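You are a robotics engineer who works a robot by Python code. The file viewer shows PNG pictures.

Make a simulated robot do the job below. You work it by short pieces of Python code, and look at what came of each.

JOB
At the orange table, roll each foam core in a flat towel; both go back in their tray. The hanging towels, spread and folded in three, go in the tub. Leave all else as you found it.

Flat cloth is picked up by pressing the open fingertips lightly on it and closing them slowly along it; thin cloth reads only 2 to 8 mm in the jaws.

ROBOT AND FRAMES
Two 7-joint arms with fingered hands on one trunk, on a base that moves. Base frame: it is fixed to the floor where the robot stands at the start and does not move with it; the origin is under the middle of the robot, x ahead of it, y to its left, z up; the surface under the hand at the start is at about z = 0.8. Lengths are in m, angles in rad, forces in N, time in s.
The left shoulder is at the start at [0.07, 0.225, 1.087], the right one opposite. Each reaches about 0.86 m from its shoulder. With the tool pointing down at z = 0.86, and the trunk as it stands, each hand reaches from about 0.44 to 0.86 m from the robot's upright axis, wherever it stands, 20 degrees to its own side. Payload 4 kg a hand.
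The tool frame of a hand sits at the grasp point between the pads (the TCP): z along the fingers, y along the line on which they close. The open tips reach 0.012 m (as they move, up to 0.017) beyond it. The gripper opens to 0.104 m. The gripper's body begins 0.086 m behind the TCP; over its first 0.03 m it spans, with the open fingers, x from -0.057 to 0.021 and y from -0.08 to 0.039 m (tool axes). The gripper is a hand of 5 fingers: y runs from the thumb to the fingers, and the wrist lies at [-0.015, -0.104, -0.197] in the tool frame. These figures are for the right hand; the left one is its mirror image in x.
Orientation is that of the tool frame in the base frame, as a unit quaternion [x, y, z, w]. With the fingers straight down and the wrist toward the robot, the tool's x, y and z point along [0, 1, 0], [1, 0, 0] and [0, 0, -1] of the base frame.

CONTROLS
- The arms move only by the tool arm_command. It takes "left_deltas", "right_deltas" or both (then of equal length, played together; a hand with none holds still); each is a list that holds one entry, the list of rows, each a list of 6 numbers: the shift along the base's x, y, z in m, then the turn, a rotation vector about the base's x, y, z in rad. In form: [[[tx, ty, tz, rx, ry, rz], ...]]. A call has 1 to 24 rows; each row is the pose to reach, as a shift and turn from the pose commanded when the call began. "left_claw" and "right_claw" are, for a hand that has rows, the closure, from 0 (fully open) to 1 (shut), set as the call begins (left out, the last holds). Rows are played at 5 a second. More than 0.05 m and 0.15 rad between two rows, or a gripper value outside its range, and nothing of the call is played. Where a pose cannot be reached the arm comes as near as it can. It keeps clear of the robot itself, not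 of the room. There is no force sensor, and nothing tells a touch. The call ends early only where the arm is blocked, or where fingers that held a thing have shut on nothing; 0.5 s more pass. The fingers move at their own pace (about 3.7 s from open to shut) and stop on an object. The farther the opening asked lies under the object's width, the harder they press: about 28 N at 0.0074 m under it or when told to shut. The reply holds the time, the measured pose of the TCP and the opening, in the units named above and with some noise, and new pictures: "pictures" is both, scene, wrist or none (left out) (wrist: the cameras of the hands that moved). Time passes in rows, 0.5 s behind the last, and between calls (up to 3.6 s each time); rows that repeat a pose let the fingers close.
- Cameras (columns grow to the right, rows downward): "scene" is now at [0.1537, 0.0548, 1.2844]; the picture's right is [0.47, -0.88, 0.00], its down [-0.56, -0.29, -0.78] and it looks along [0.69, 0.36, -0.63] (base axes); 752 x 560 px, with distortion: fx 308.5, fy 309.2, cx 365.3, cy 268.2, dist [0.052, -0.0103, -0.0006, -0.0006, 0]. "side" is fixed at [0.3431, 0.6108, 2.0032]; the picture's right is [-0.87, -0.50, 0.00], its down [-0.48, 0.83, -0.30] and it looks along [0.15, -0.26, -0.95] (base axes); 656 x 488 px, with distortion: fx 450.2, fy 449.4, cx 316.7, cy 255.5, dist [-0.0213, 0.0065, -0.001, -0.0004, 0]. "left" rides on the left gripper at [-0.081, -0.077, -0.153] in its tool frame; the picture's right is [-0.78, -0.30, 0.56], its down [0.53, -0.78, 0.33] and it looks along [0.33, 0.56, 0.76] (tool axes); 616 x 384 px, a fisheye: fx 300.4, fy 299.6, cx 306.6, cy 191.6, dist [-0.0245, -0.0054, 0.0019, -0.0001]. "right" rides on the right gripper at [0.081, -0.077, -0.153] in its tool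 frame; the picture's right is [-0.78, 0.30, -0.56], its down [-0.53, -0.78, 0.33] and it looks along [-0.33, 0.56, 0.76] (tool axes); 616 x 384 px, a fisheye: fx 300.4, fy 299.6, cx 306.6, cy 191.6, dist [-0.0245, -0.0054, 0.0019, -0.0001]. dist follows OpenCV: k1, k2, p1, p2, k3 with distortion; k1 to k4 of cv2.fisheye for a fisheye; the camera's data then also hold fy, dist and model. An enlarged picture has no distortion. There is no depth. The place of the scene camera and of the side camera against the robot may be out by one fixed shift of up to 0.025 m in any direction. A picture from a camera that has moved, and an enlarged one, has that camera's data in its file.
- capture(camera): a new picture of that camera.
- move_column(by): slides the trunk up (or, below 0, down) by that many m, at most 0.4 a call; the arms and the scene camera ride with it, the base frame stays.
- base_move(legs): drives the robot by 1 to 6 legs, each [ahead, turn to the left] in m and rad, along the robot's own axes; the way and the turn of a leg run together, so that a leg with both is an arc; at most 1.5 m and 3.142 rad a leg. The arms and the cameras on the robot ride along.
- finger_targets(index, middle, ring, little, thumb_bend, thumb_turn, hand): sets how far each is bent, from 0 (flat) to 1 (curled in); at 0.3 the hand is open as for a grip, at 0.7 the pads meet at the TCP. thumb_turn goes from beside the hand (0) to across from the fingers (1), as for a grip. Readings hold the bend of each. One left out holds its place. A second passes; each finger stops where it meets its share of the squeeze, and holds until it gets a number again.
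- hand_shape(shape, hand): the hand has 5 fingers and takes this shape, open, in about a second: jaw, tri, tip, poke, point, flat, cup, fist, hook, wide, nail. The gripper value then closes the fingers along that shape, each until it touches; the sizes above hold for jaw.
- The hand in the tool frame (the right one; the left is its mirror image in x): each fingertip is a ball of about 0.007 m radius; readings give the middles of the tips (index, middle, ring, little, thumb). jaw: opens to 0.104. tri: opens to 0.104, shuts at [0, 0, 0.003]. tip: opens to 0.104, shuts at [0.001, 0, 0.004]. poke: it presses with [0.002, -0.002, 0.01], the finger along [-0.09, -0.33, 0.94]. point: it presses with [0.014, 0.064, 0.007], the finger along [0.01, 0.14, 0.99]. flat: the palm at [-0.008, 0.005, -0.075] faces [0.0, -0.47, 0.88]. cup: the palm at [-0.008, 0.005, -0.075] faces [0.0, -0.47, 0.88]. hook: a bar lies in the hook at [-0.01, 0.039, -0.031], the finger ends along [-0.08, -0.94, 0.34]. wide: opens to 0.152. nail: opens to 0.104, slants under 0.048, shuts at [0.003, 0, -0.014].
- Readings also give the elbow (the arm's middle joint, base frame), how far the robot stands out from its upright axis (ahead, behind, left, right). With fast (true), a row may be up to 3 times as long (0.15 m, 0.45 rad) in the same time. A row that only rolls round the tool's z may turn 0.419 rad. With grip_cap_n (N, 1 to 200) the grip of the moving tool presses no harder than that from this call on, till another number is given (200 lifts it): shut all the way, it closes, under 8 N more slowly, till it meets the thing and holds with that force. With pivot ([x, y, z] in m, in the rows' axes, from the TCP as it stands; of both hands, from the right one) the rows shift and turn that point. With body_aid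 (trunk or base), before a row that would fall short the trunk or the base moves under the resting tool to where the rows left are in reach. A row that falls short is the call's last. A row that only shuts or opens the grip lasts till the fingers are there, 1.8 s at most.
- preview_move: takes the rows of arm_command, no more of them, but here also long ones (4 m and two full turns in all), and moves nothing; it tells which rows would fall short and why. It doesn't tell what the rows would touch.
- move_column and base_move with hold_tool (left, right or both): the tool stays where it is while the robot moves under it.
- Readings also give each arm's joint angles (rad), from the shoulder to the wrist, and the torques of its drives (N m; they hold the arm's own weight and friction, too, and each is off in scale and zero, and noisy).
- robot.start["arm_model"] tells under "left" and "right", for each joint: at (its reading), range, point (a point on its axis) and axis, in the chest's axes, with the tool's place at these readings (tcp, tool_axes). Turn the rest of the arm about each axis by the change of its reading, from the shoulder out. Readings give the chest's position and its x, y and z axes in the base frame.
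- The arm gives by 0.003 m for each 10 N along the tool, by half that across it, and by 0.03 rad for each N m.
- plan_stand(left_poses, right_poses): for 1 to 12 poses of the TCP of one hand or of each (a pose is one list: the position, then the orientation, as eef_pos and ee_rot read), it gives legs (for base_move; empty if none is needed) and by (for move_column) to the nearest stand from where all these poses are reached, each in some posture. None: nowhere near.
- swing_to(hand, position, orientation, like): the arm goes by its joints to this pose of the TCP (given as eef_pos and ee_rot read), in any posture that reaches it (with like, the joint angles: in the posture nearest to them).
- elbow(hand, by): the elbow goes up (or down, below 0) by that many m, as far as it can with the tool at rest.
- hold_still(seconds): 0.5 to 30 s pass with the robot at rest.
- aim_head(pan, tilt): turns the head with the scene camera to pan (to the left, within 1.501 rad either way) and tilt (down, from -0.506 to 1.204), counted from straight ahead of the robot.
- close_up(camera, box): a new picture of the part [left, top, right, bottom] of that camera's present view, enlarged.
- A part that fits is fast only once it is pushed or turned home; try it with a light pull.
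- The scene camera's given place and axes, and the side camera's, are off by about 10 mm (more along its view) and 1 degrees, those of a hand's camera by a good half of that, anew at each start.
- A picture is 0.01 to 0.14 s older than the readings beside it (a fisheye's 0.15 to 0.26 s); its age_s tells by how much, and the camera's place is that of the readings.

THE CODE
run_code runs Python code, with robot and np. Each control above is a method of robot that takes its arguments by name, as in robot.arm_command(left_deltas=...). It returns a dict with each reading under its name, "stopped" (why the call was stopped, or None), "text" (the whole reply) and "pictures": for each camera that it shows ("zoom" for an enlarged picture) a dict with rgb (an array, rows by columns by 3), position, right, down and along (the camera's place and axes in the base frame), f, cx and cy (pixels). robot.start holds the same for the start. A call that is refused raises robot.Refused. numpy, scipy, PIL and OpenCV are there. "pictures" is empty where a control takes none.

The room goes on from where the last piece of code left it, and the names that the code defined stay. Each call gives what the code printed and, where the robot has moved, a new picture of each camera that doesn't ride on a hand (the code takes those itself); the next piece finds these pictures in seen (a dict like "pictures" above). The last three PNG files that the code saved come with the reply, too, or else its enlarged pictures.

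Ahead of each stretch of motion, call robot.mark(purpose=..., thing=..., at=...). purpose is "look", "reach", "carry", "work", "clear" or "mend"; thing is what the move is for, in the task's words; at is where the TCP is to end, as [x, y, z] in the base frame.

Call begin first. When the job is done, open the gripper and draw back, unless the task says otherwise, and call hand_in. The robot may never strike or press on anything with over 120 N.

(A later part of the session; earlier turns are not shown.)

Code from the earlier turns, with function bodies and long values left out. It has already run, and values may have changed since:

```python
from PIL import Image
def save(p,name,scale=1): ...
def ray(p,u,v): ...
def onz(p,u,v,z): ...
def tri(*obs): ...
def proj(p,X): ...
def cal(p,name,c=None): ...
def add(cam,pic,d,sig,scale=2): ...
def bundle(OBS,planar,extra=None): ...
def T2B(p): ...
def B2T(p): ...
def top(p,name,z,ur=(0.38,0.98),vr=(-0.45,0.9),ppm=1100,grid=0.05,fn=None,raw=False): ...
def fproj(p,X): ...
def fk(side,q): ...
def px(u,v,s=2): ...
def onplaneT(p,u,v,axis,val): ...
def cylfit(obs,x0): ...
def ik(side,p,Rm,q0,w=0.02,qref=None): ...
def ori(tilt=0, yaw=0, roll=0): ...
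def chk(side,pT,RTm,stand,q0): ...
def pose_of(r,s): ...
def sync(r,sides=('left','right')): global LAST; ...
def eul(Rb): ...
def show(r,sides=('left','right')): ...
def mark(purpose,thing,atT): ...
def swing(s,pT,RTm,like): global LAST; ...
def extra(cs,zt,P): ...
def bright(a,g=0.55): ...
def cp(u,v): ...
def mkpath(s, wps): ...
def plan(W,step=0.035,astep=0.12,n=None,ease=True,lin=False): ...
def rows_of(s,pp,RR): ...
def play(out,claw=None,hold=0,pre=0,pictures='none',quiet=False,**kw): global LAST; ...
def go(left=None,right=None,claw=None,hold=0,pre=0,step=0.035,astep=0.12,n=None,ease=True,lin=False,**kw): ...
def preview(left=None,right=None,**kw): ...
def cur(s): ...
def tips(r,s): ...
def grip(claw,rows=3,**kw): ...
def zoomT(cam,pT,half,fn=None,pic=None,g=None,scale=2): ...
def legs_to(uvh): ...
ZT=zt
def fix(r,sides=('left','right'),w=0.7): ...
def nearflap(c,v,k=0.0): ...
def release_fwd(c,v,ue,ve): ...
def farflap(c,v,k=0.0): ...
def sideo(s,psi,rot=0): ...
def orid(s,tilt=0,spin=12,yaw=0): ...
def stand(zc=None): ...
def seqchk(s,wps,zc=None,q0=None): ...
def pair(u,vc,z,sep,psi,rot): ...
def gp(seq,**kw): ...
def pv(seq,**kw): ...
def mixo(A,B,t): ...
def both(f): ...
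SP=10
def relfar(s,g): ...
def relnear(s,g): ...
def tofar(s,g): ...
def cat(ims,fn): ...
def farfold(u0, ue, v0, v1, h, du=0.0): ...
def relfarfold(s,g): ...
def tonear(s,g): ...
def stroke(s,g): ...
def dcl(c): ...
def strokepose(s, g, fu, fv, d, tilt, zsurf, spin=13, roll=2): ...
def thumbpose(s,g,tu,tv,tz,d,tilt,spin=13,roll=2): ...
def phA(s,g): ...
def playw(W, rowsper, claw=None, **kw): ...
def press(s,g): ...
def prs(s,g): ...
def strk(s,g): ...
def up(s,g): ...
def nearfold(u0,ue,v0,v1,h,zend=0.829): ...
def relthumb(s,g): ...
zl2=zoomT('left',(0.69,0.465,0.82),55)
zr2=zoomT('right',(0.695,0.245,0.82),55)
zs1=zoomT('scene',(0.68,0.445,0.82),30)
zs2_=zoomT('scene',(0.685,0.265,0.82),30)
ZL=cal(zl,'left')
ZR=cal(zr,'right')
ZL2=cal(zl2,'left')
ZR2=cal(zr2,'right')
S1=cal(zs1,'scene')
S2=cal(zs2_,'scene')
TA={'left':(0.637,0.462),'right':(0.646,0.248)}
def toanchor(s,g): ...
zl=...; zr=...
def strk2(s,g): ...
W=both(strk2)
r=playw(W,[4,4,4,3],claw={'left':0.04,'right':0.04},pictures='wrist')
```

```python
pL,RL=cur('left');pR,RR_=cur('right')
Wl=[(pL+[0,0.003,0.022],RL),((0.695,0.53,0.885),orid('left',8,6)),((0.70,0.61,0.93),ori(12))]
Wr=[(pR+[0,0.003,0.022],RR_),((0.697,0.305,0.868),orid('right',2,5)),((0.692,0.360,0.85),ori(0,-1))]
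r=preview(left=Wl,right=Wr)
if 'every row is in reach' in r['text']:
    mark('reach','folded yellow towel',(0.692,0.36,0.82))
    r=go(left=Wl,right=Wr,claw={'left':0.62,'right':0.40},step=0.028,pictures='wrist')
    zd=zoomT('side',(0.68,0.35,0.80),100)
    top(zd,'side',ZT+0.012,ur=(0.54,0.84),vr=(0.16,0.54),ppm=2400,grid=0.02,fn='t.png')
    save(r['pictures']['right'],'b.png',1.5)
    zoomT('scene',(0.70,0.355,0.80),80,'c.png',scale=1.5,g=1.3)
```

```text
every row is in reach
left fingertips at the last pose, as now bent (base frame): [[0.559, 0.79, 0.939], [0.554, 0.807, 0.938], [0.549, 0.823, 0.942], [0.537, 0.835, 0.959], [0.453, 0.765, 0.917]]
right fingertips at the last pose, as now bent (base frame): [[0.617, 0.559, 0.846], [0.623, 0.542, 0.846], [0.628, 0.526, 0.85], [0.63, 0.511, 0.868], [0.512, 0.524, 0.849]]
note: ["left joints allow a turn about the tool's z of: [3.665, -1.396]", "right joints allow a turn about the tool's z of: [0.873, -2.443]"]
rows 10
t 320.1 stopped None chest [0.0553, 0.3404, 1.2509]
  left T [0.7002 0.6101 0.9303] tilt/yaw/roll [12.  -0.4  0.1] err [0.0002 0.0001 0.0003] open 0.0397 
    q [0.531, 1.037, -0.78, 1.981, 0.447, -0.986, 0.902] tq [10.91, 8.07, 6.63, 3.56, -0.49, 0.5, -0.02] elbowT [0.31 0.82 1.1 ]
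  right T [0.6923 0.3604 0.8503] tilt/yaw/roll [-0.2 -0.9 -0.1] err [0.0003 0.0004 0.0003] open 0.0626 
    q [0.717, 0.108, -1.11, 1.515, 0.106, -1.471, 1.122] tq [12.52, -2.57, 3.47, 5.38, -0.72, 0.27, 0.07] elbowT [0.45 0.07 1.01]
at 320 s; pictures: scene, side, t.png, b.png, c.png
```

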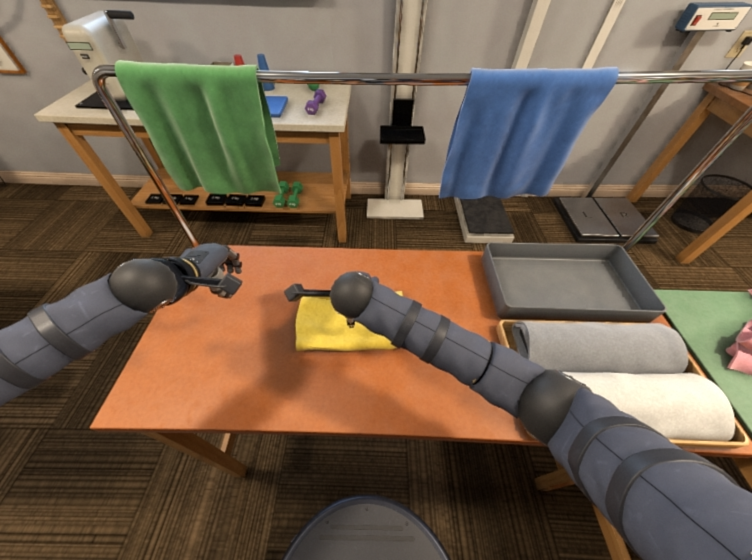

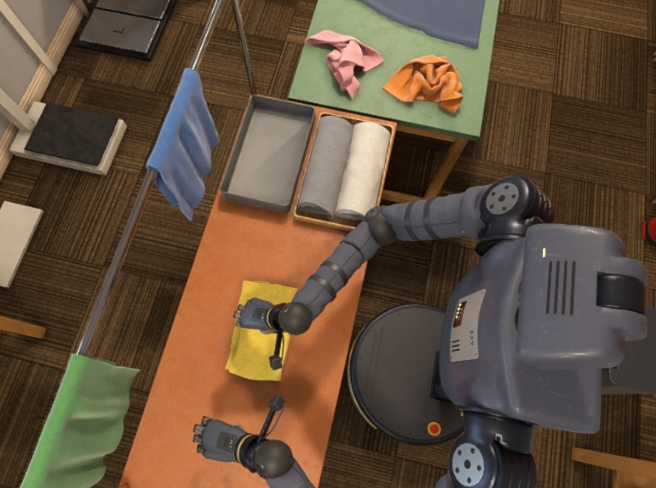

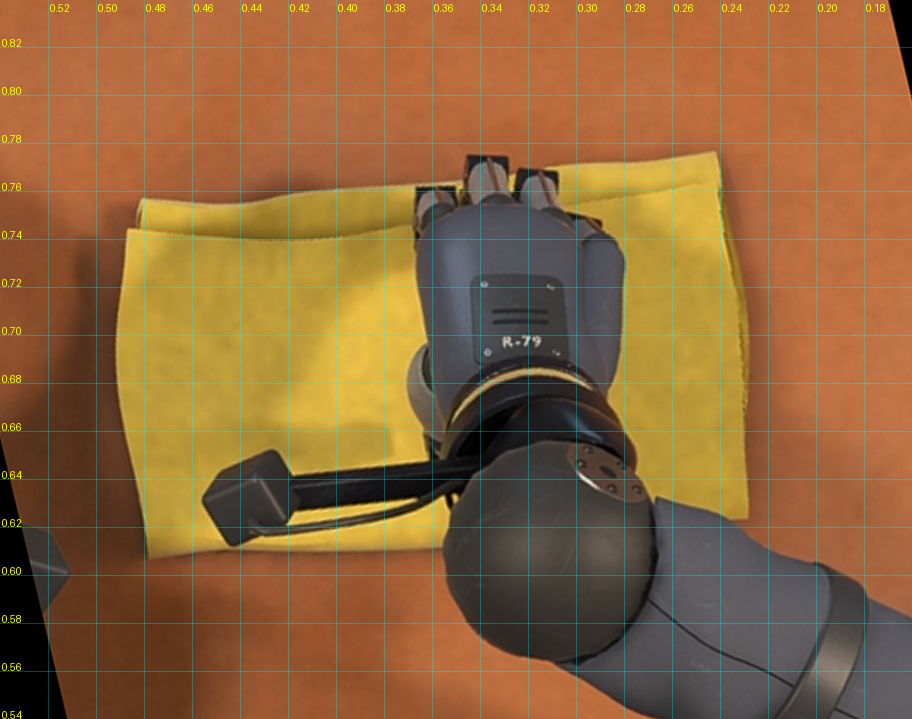

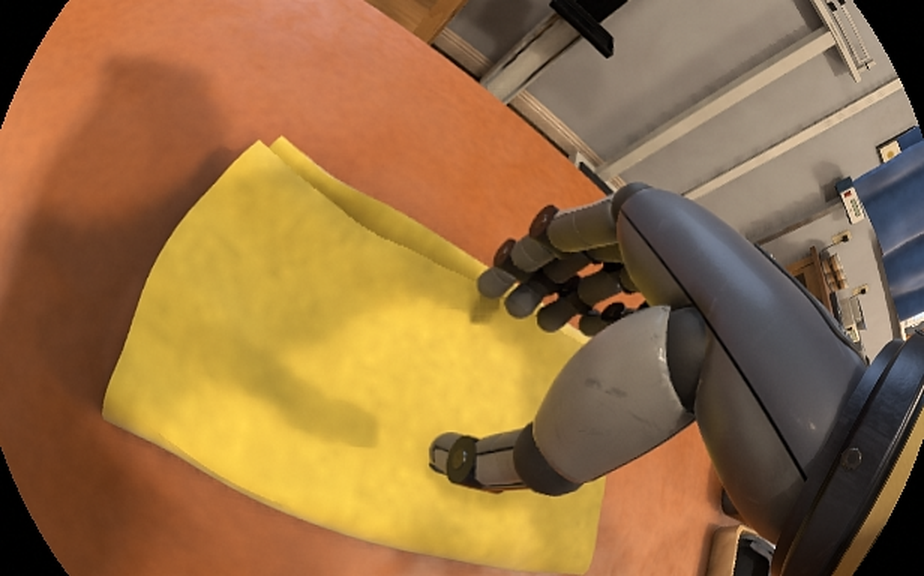

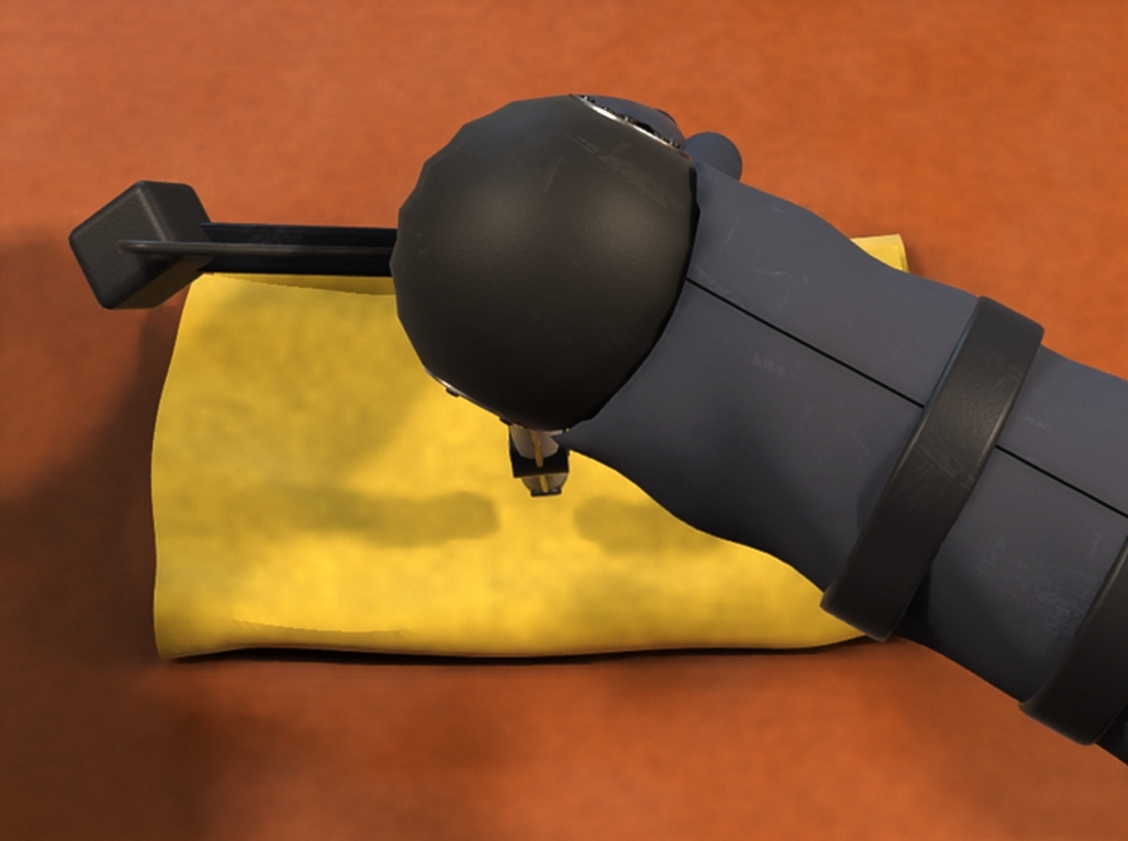

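```python
Rp=ori(0,4)
r=go(right=[((0.688,0.362,0.835),Rp),((0.688,0.362,0.817),Rp)],n=4)
r=go(right=[((0.688,0.362,0.8165),Rp)],claw={'right':1},n=11,ease=False,lin=True,pictures='wrist',grip_cap_n=15)
print(tips(r,'right').round(4))
save(robot.capture(camera='right')['pictures']['right'],'b.png',1.5)
save(robot.capture(camera='left')['pictures']['left'],'a.png',1.5)
zoomT('scene',(0.70,0.355,0.80),80,'c.png',scale=1.3,g=1.3)
```

```text
note: ["right joints allow a turn about the tool's z of: [0.873, -2.269]"]
rows 4
t 321.2 stopped None chest [0.0542, 0.3398, 1.251]
  right T [0.6886 0.362  0.8206] tilt/yaw/roll [ 0.1  3.8 -0.1] err [0.0006 0.     0.0036] open 0.0629 
    q [0.686, 0.126, -1.136, 1.473, 0.103, -1.351, 1.077] tq [10.03, -2.62, 2.19, 4.15, -0.21, 0.06, 0.01] elbowT [0.44 0.07 1.  ]
note: ["right joints allow a turn about the tool's z of: [0.873, -2.269]"]
rows 11
t 326.1 stopped None chest [0.0546, 0.34, 1.2509]
  right T [0.6894 0.3624 0.8209] tilt/yaw/roll [0.3 4.  0.1] err [0.0014 0.0004 0.0044] open 0.0015 
    q [0.684, 0.127, -1.136, 1.477, 0.098, -1.346, 1.079] tq [9.28, -1.74, 1.46, 3.22, 0.19, -0.28, -0.09] elbowT [0.44 0.07 1.  ]
[[0.6969 0.3677 0.8158]
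 [0.6941 0.3529 0.816 ]
 [0.692  0.3353 0.8198]
 [0.694  0.3199 0.833 ]
 [0.6703 0.3604 0.8172]]
at 326 s; pictures: scene, side, b.png, a.png, c.png
```

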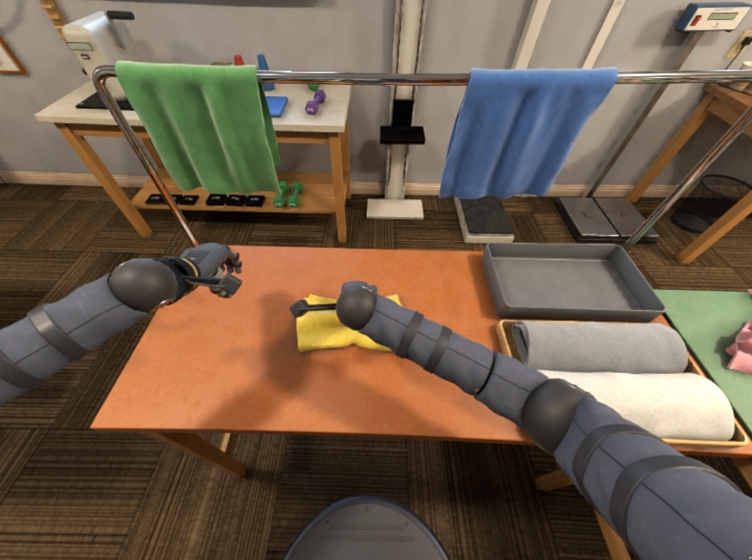

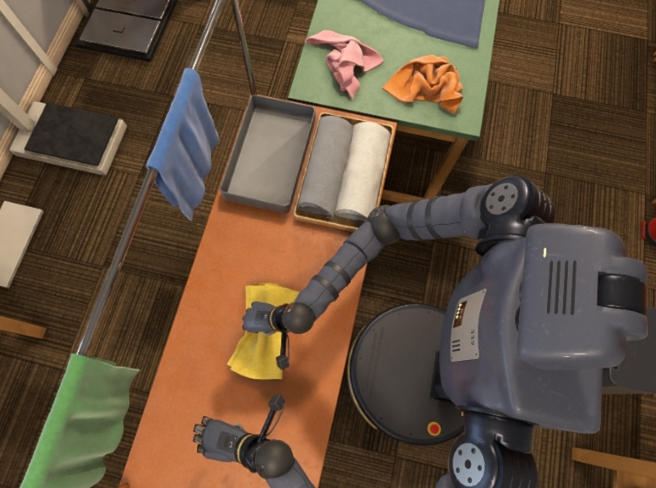

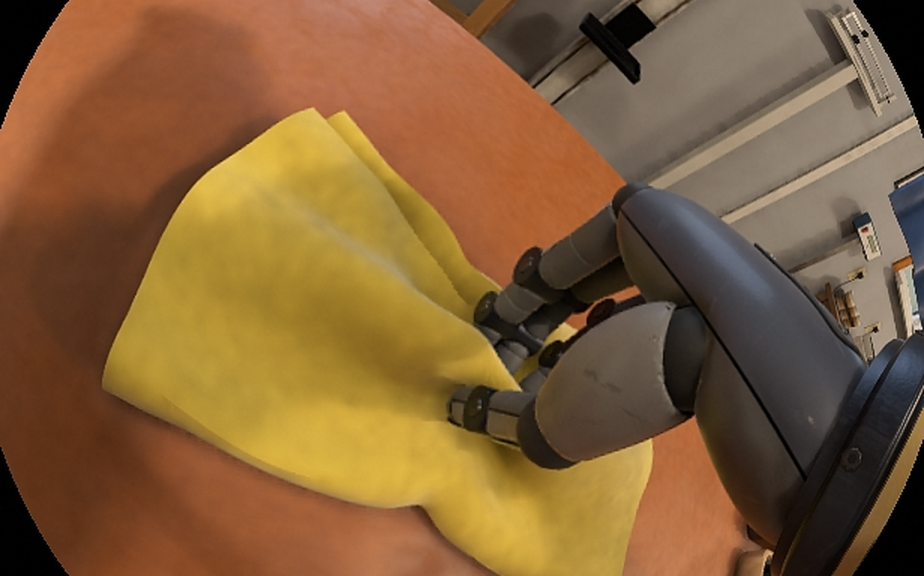

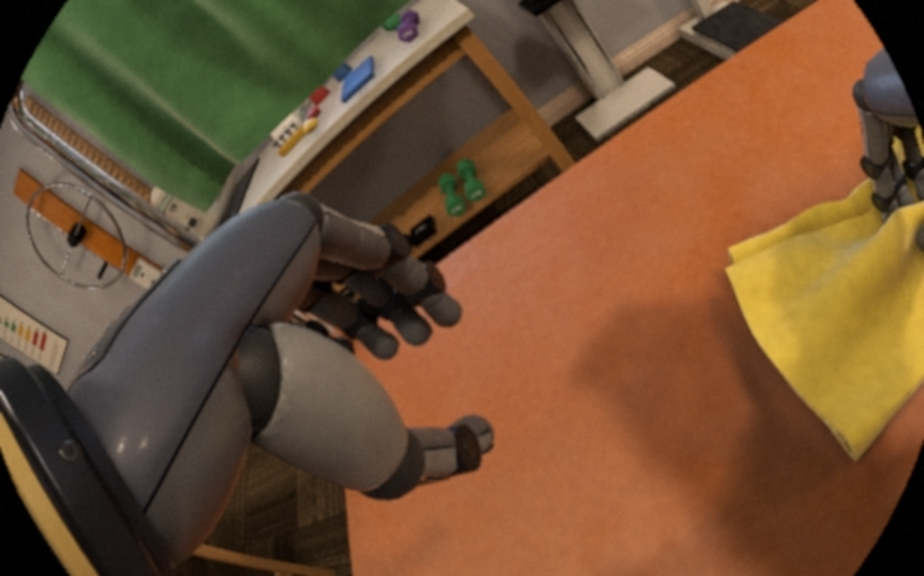

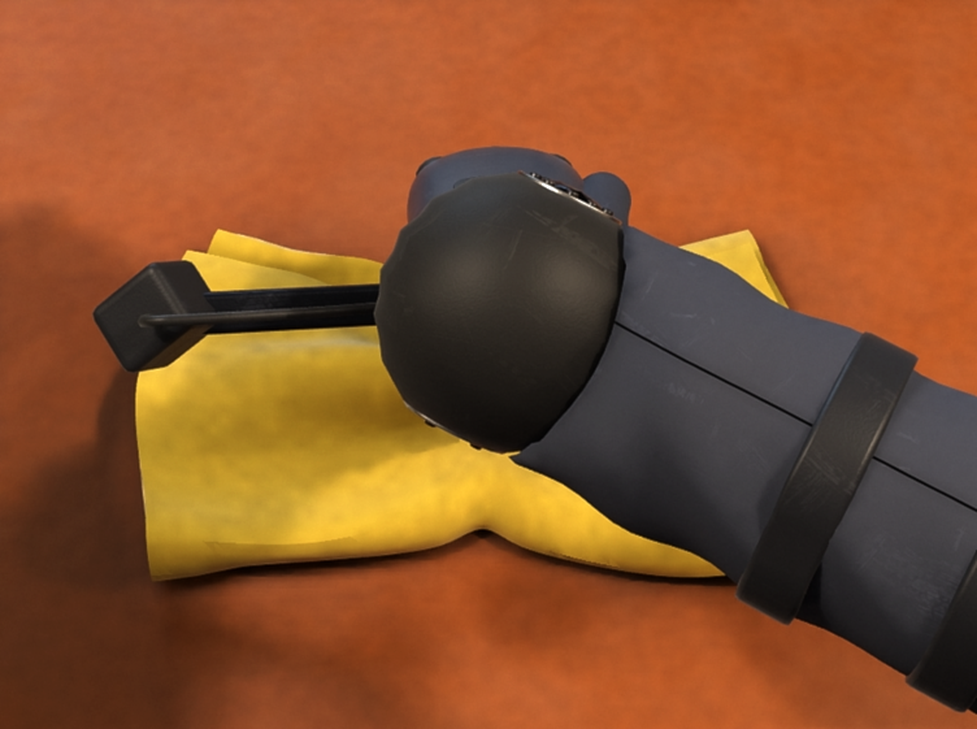

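```python
mark('carry','folded yellow towel to the tub',(0.806,-0.148,0.826))
r=go(right=[((0.689,0.360,0.86),Rp),((0.705,0.30,0.955),ori(0,3))],step=0.025,pictures='wrist')
save(robot.capture(camera='right')['pictures']['right'],'b.png',1.5)
save(robot.capture(camera='left')['pictures']['left'],'a.png',1.5)
zoomT('scene',(0.705,0.30,0.90),100,'c.png',scale=1.3,g=1.3)
```

```text
note: ["right joints allow a turn about the tool's z of: [0.698, -3.142]"]
rows 9
t 328.3 stopped None chest [0.0554, 0.3402, 1.2502]
  right T [0.7053 0.2998 0.9553] tilt/yaw/roll [-0.1  3.4  0.1] err [ 0.0003 -0.0002  0.0003] open 0.0 
    q [0.836, 0.271, -0.972, 1.77, 0.326, -1.632, 0.96] tq [14.62, -0.9, 4.73, 4.56, -0.55, 0.22, -0.04] elbowT [0.47 0.02 1.04]
at 329 s; pictures: scene, side, b.png, a.png, c.png
```

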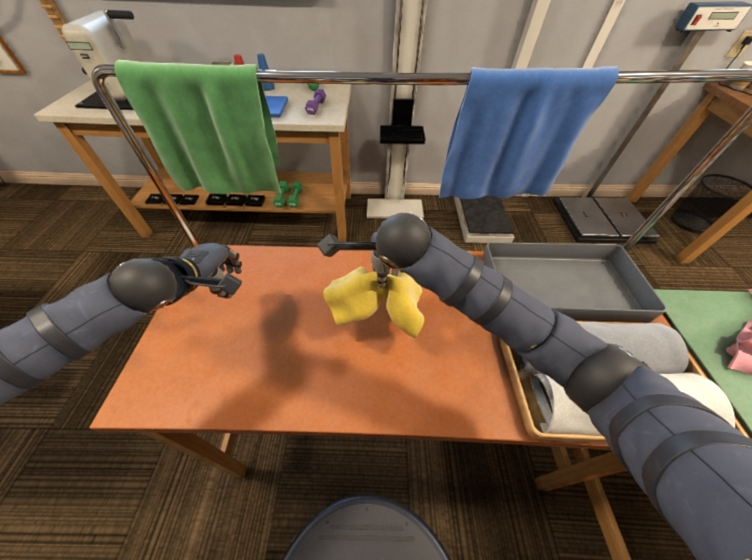

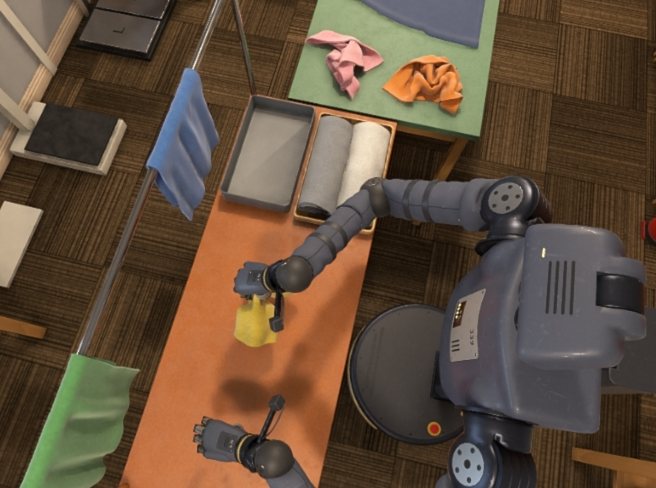

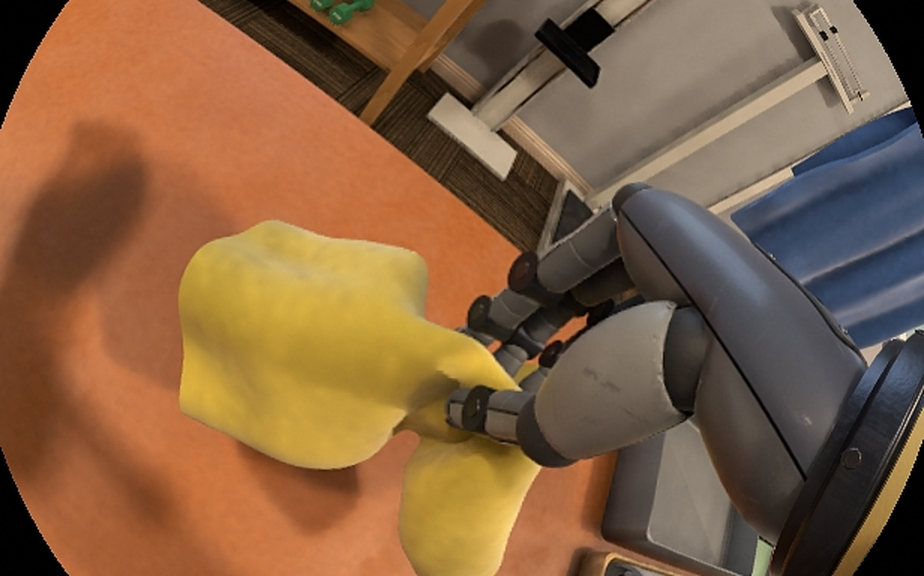

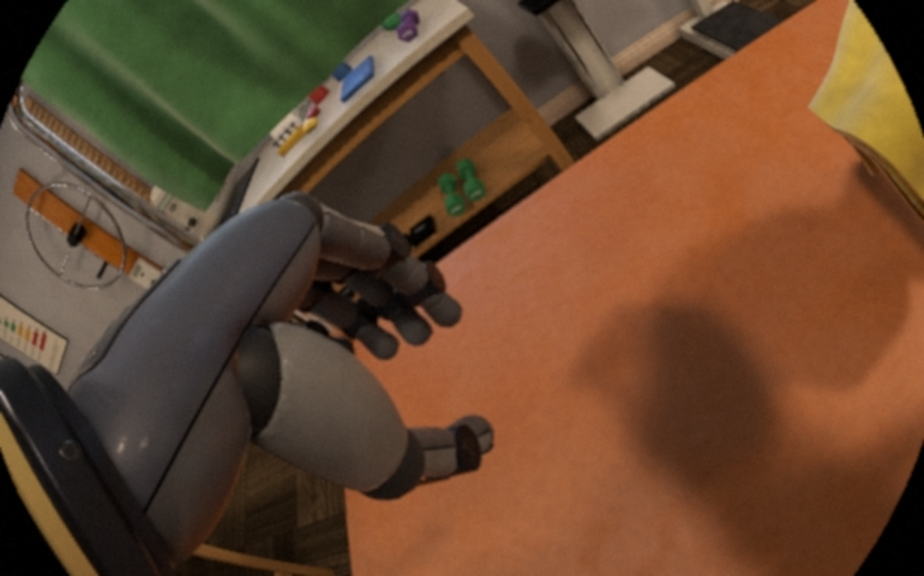

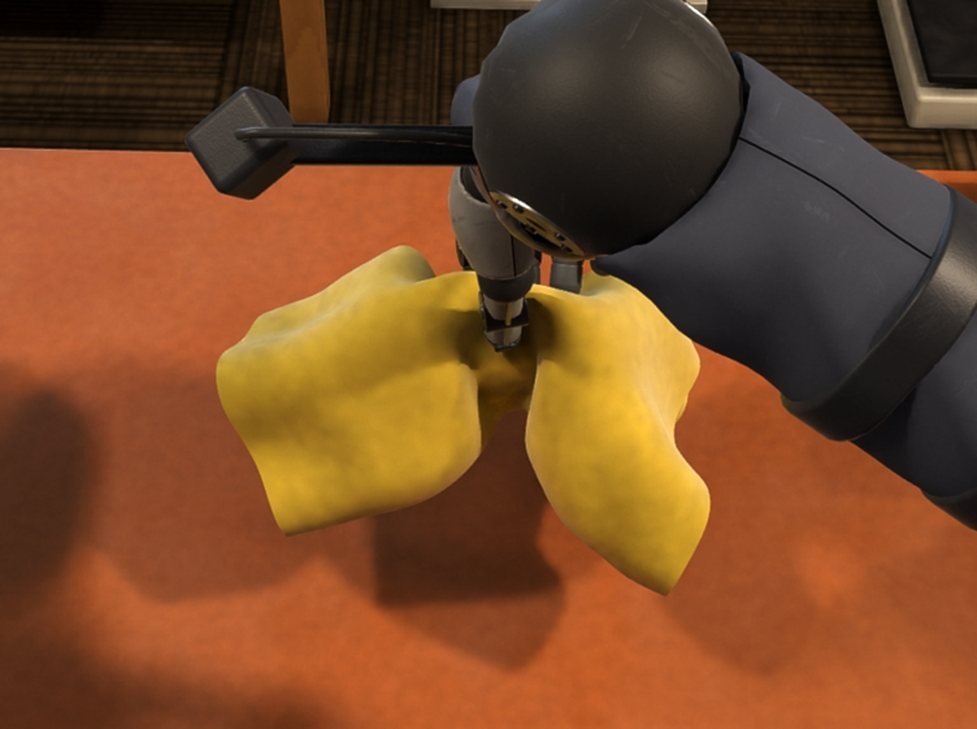

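```python
zs_=zoomT('scene',(0.705,0.30,0.90),100);S_=cal(zs_,'scene');pr=robot.capture(camera='right')['pictures']['right'];R_=cal(pr,'right')
X,e=tri((S_,*px(287,535,1.3)),(R_,*px(185,412,1.5)));print('left near',B2T(X),e, np.linalg.norm(B2T(X)-[0.70,0.30,0.955]))
X,e=tri((S_,*px(220,365,1.3)),(R_,*px(182,285,1.5)));print('left top',B2T(X),e)
for z_ in (0.84,0.86,0.88,0.90):
    X=B2T(onz(S_,*px(668,595,1.3),z_));print('right near',X.round(3),np.linalg.norm(X-[0.70,0.30,0.955]).round(3))
zd=zoomT('side',(0.80,-0.15,0.83),90)
i1=top(zd,'side',0.862,ur=(0.67,0.94),vr=(-0.36,0.06),ppm=1800,grid=0.02);i2=top(zd,'side',0.805,ur=(0.67,0.94),vr=(-0.36,0.06),ppm=1800,grid=0.02)
cat([i1,i2],'t.png')
zoomT('side',(0.705,0.30,0.90),60,'a.png',scale=1.3)
zl=robot.close_up(camera='left',box=[496,0,616,170])['pictures']['zoom'];save(zl,'b.png')
```

```text
left near [0.6371 0.3862 0.8687] 0.00044702433474778854 0.13723781732230103
left top [0.6644 0.4079 0.9524] 0.0013363801648412735
right near [0.629 0.221 0.84 ] 0.157
right near [0.618 0.224 0.86 ] 0.147
right near [0.608 0.227 0.88 ] 0.139
right near [0.597 0.231 0.9  ] 0.136
at 329 s; pictures: t.png, a.png, b.png
```

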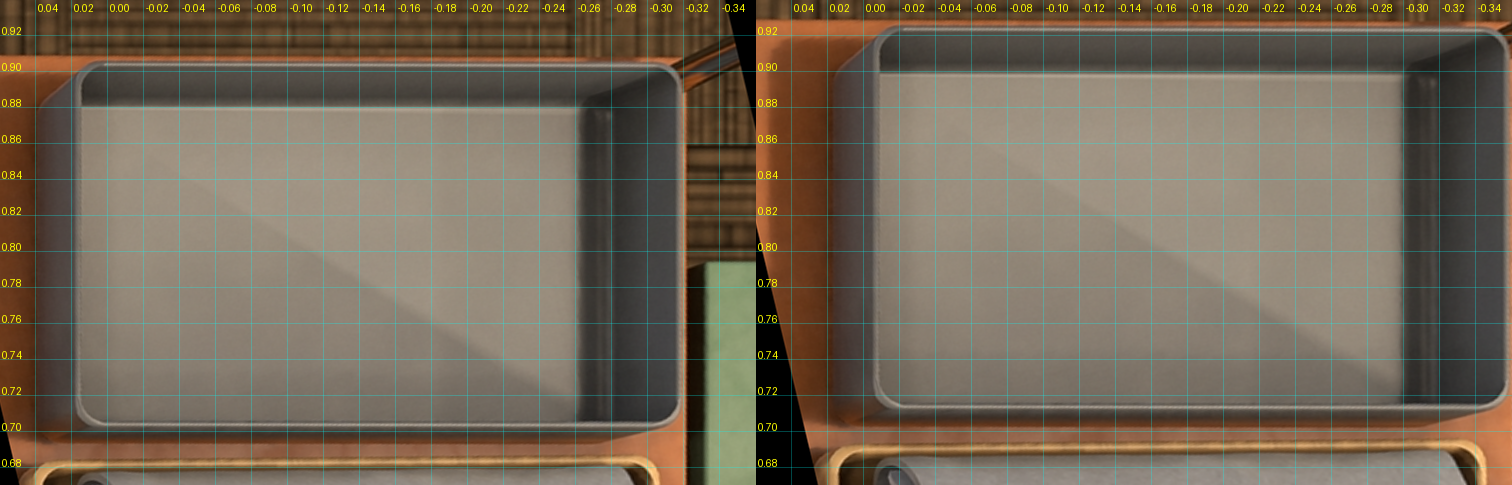

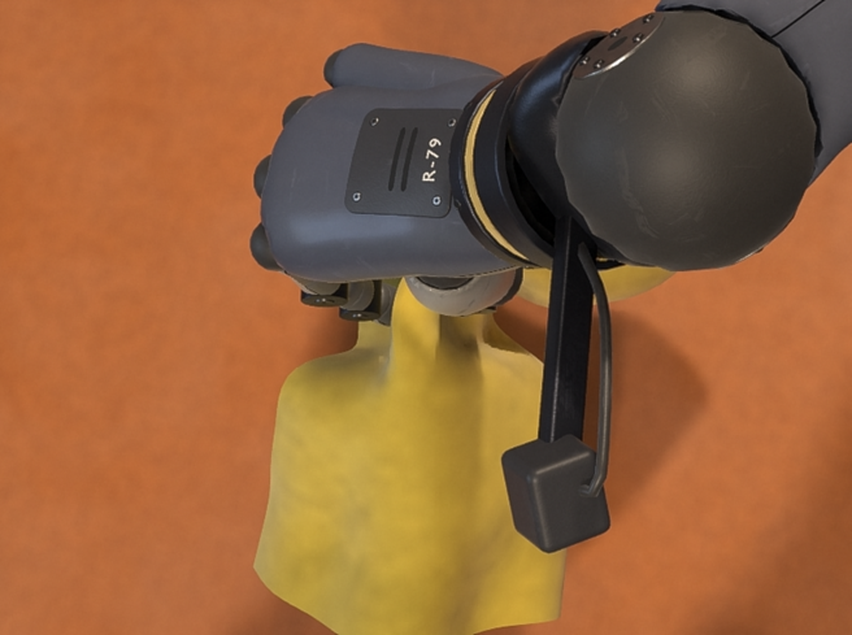

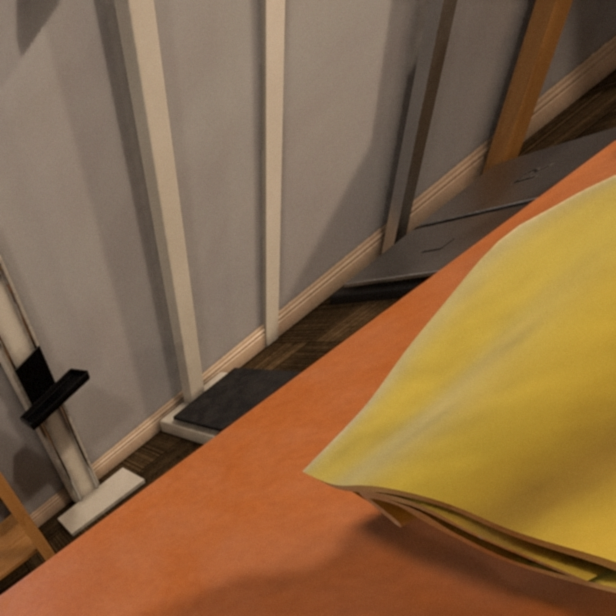

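```python
Wr=[((0.76,0.13,0.998),ori(0,2)),((0.805,-0.08,0.992),ori(0,1)),((0.822,-0.155,0.945),ori(0,1))]
r=preview(right=Wr+[((0.808,-0.147,0.824),ori(0,1))])
if 'every row is in reach' in r['text']:
    r=go(right=Wr,step=0.036,pictures='wrist')
    save(robot.capture(camera='right')['pictures']['right'],'b.png',1.5)
    zs_=zoomT('scene',(0.81,-0.15,0.87),90,'c.png',scale=1.5,g=1.1)
    zd=zoomT('side',(0.81,-0.15,0.87),70,'a.png',scale=1.5)
```

```text
every row is in reach
right fingertips at the last pose, as now bent (base frame): [[0.82, 0.093, 0.819], [0.823, 0.074, 0.818], [0.826, 0.058, 0.823], [0.832, 0.043, 0.836], [0.799, 0.078, 0.82]]
note: ["right joints allow a turn about the tool's z of: [1.745, -0.698]"]
rows 16
t 332.7 stopped None chest [0.0555, 0.34, 1.2509]
  right T [ 0.8225 -0.1551  0.9448] tilt/yaw/roll [0.2 0.9 0.3] err [ 0.0005 -0.0001 -0.0002] open 0.0 
    q [0.855, 0.84, -0.557, 1.073, 0.998, -1.049, -0.051] tq [14.14, 8.18, 4.88, 4.51, 0.02, 0.66, 0.03] elbowT [ 0.41 -0.15  1.11]
at 333 s; pictures: scene, side, b.png, c.png, a.png
```

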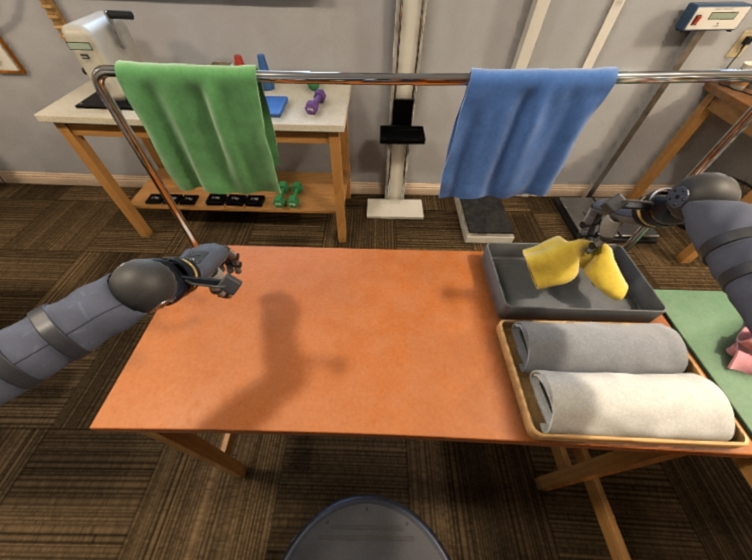

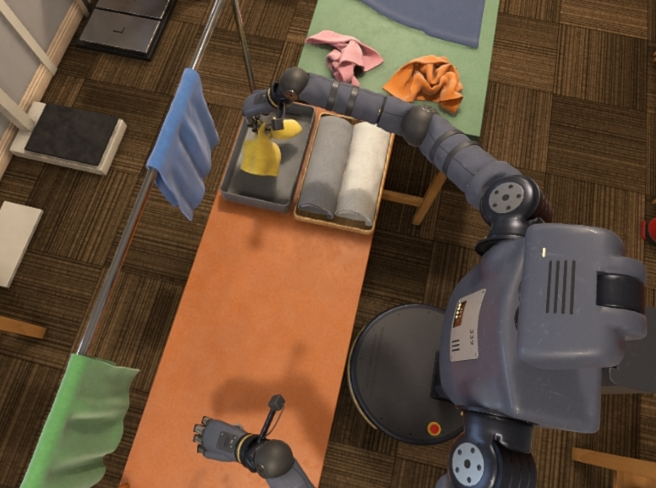

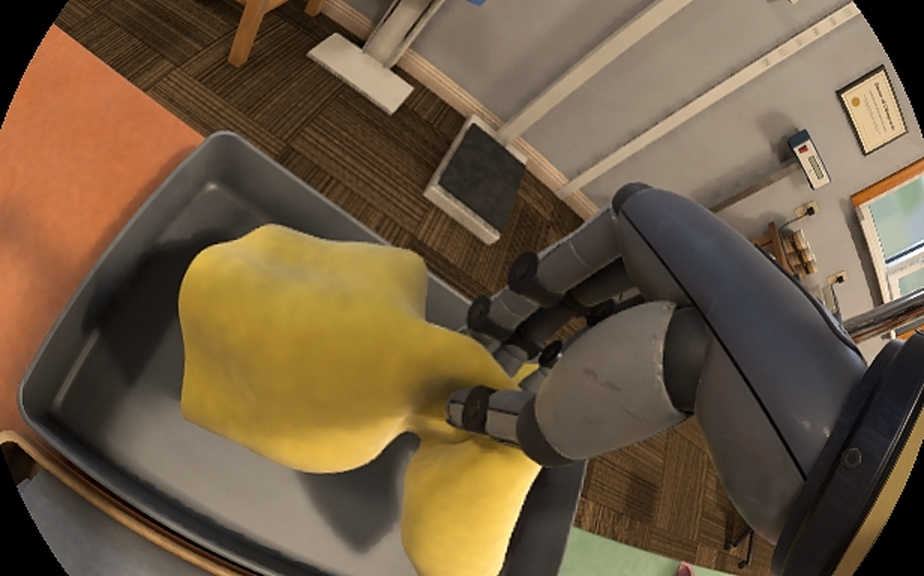

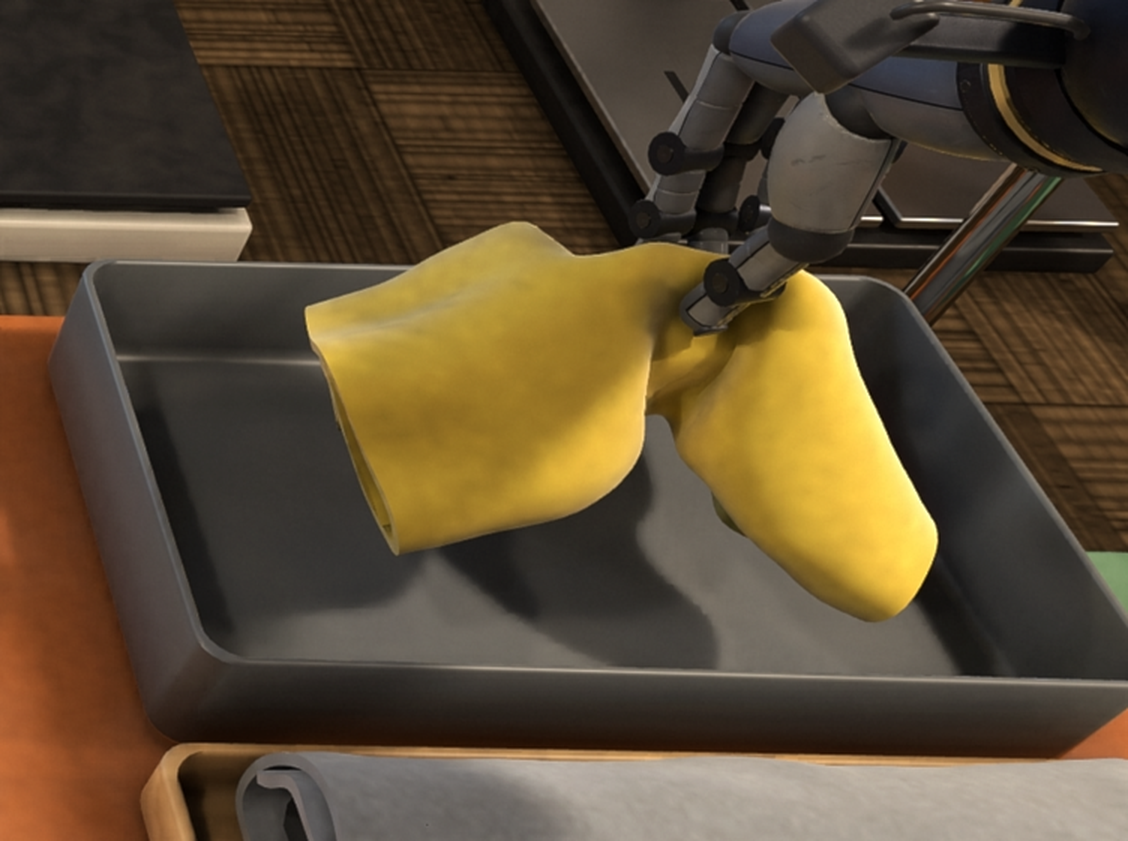

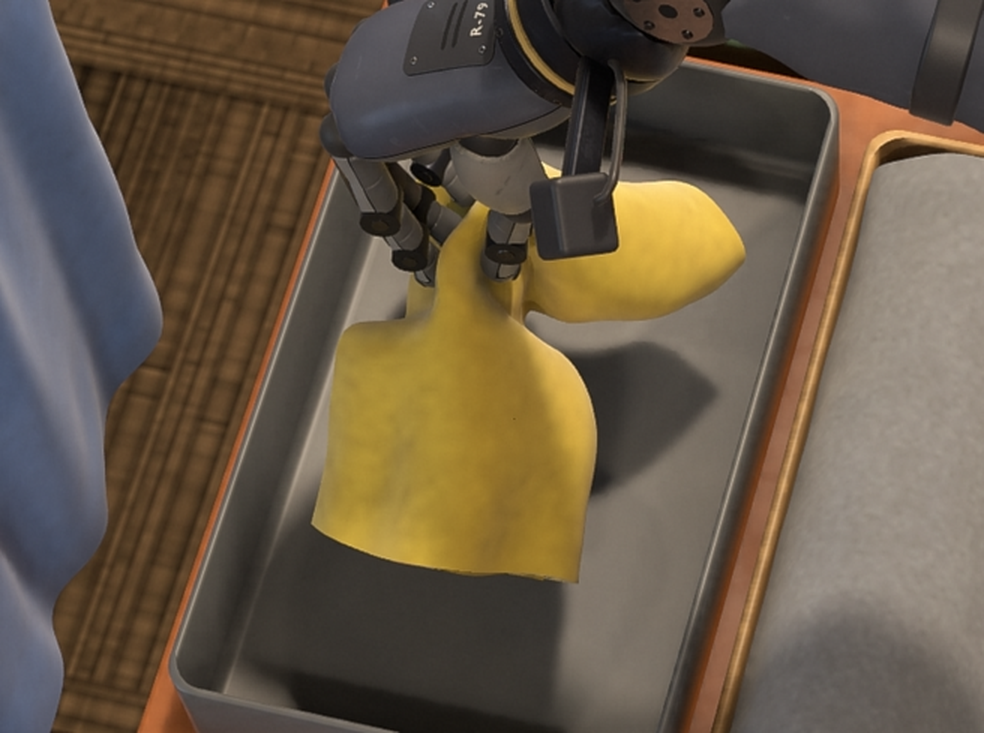

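```python
Wr=[((0.822,-0.192,0.918),ori(0,1)),((0.816,-0.168,0.865),ori(0,1)),((0.809,-0.142,0.832),ori(0,1))]
r=go(right=Wr,step=0.018,pictures='wrist')
save(robot.capture(camera='right')['pictures']['right'],'b.png',1.5)
zs_=zoomT('scene',(0.81,-0.15,0.84),90,'c.png',scale=1.5,g=1.0)
zd=zoomT('side',(0.81,-0.15,0.84),70,'a.png',scale=1.5)
```

```text
note: ["right joints allow a turn about the tool's z of: [1.571, -0.524]"]
rows 11
t 335.8 stopped None chest [0.0542, 0.3403, 1.251]
  right T [ 0.8096 -0.1427  0.8361] tilt/yaw/roll [ 0.6  0.9 -0. ] err [ 0.0006 -0.0007  0.0041] open 0.0 
    q [0.7, 0.752, -0.552, 0.969, 0.963, -0.829, -0.096] tq [10.25, 6.02, 1.59, 3.68, 0.26, -0.19, 0.1] elbowT [ 0.4  -0.13  1.07]
at 336 s; pictures: scene, side, b.png, c.png, a.png
```

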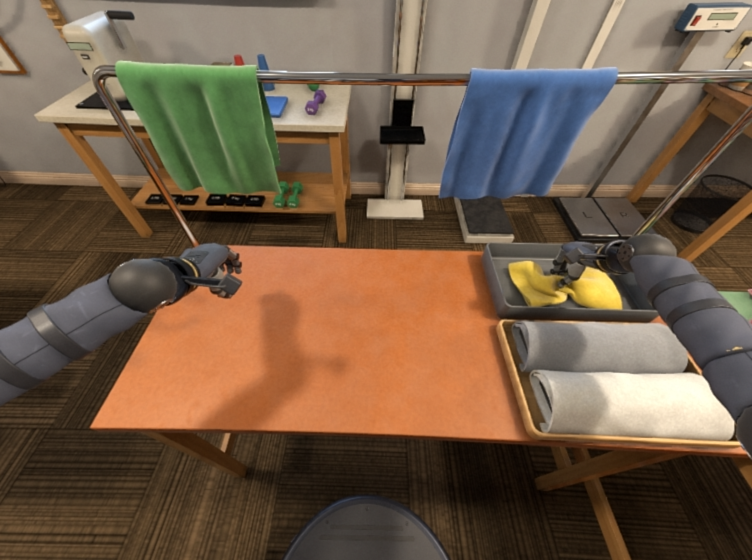

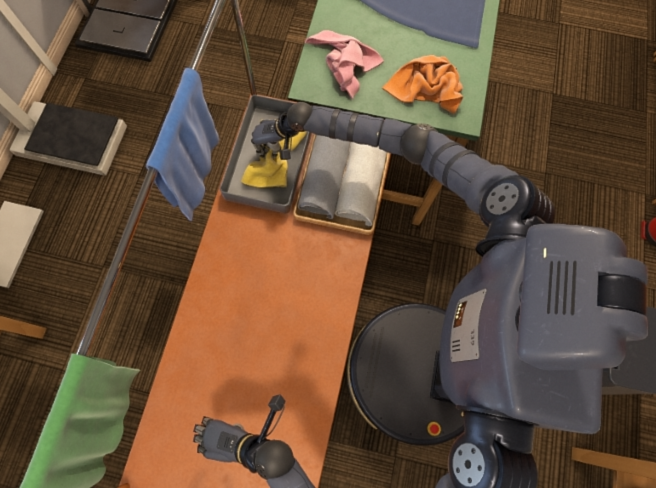

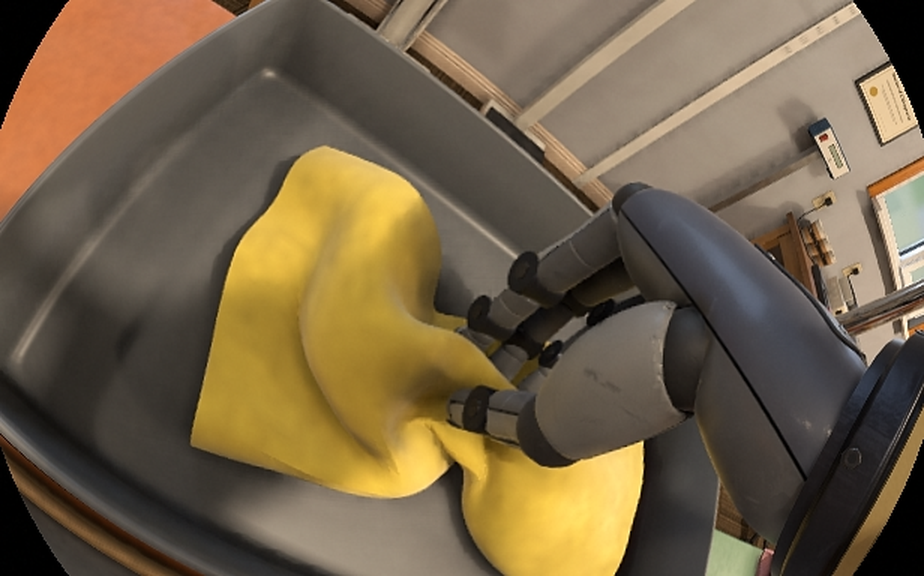

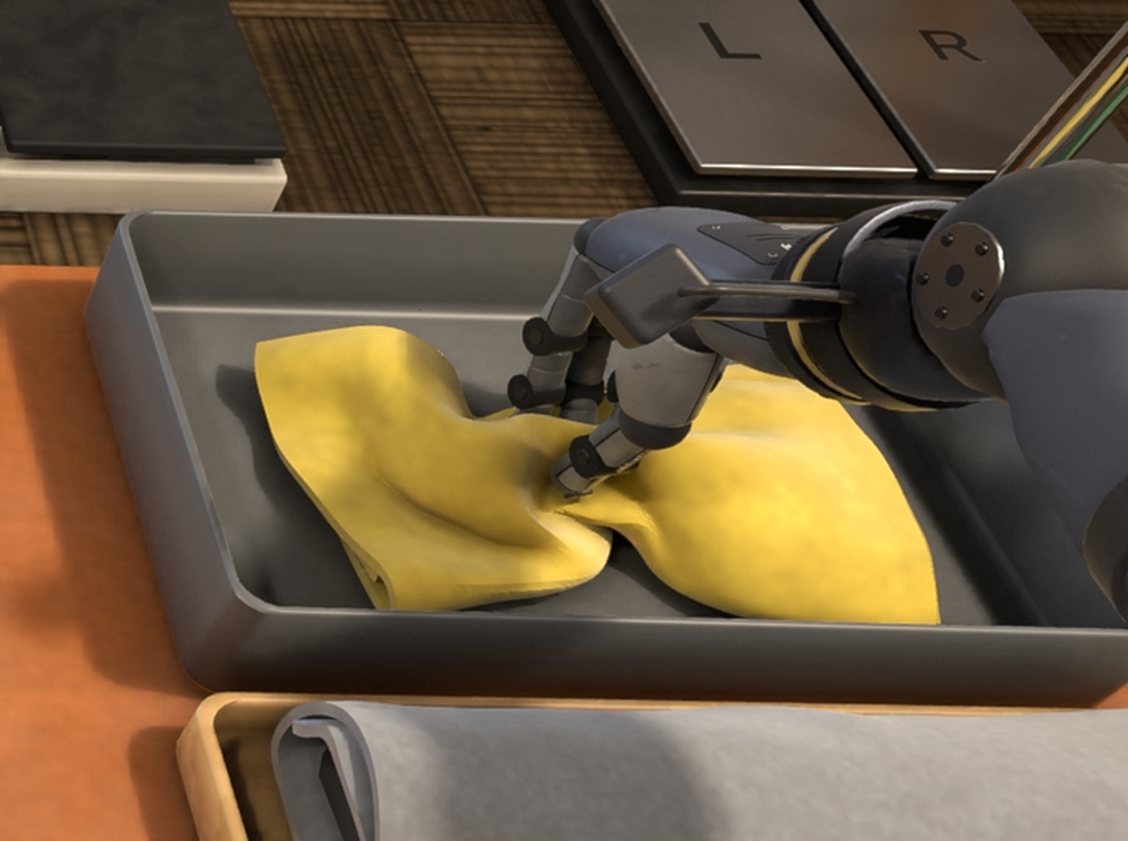

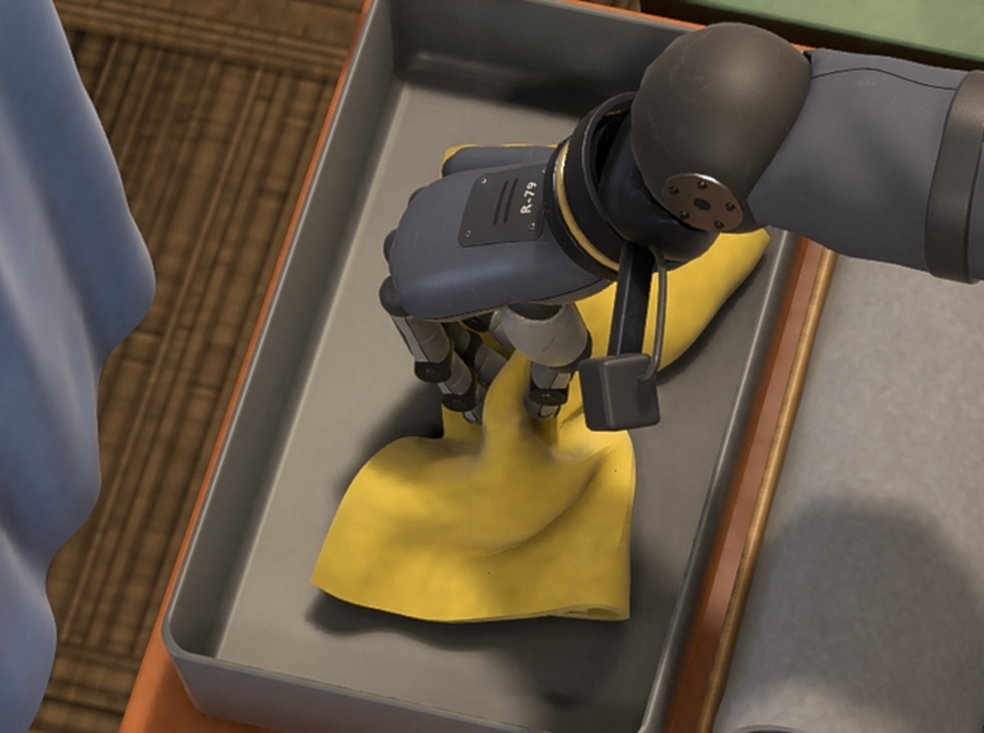

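```python
S_=cal(zs_,'scene');D_=cal(zd,'side');R_=cal(robot.capture(camera='right')['pictures']['right'],'right')
for z_ in (0.803,0.808,0.813,0.818):
    print(z_,'scene',B2T(onz(S_,*px(300,311,1.5),z_)).round(4),'side',B2T(onz(D_,*px(305,372,1.5),z_)).round(4),B2T(onz(D_,*px(250,540,1.5),z_)).round(4),'wrist',B2T(onz(R_,*px(268,73,1.5),z_)).round(4),B2T(onz(R_,*px(470,220,1.5),z_)).round(4))
X,e=tri((R_,*px(192,445,1.5)),(D_,*px(629,618,1.5)));print('near-left corner',B2T(X),e)
X,e=tri((S_,*px(256,343,1.5)),(D_,*px(311,581,1.5)));print('far-left corner',B2T(X),e)
zoomT('right',(0.795,-0.14,0.82),70,'a.png',scale=1.6,g=0.9)
zoomT('scene',(0.80,-0.14,0.82),32,'b.png',scale=1.5,g=0.9)
zoomT('left',(0.80,-0.14,0.82),60,'c.png',scale=1.3,g=0.9)
```

```text
0.803 scene [ 0.9015 -0.0807  0.803 ] side [ 0.9012 -0.15    0.803 ] [ 0.9012 -0.0663  0.803 ] wrist [0.8997 0.0118 0.803 ] [ 0.9008 -0.1272  0.803 ]
0.808 scene [ 0.8969 -0.0776  0.808 ] side [ 0.8996 -0.1474  0.808 ] [ 0.8996 -0.064   0.808 ] wrist [0.8947 0.0096 0.808 ] [ 0.8958 -0.1252  0.808 ]
0.813 scene [ 0.8922 -0.0744  0.813 ] side [ 0.898  -0.1448  0.813 ] [ 0.898  -0.0617  0.813 ] wrist [0.8898 0.0074 0.813 ] [ 0.8908 -0.1233  0.813 ]
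0.818 scene [ 0.8876 -0.0713  0.818 ] side [ 0.8963 -0.1421  0.818 ] [ 0.8964 -0.0595  0.818 ] wrist [0.8848 0.0053 0.818 ] [ 0.8857 -0.1214  0.818 ]
near-left corner [ 0.732  -0.0633  0.8137] 0.0002819443457186863
far-left corner [ 0.8645 -0.0449  0.8225] 9.322051384685358e-05
at 336 s; pictures: a.png, b.png, c.png
```

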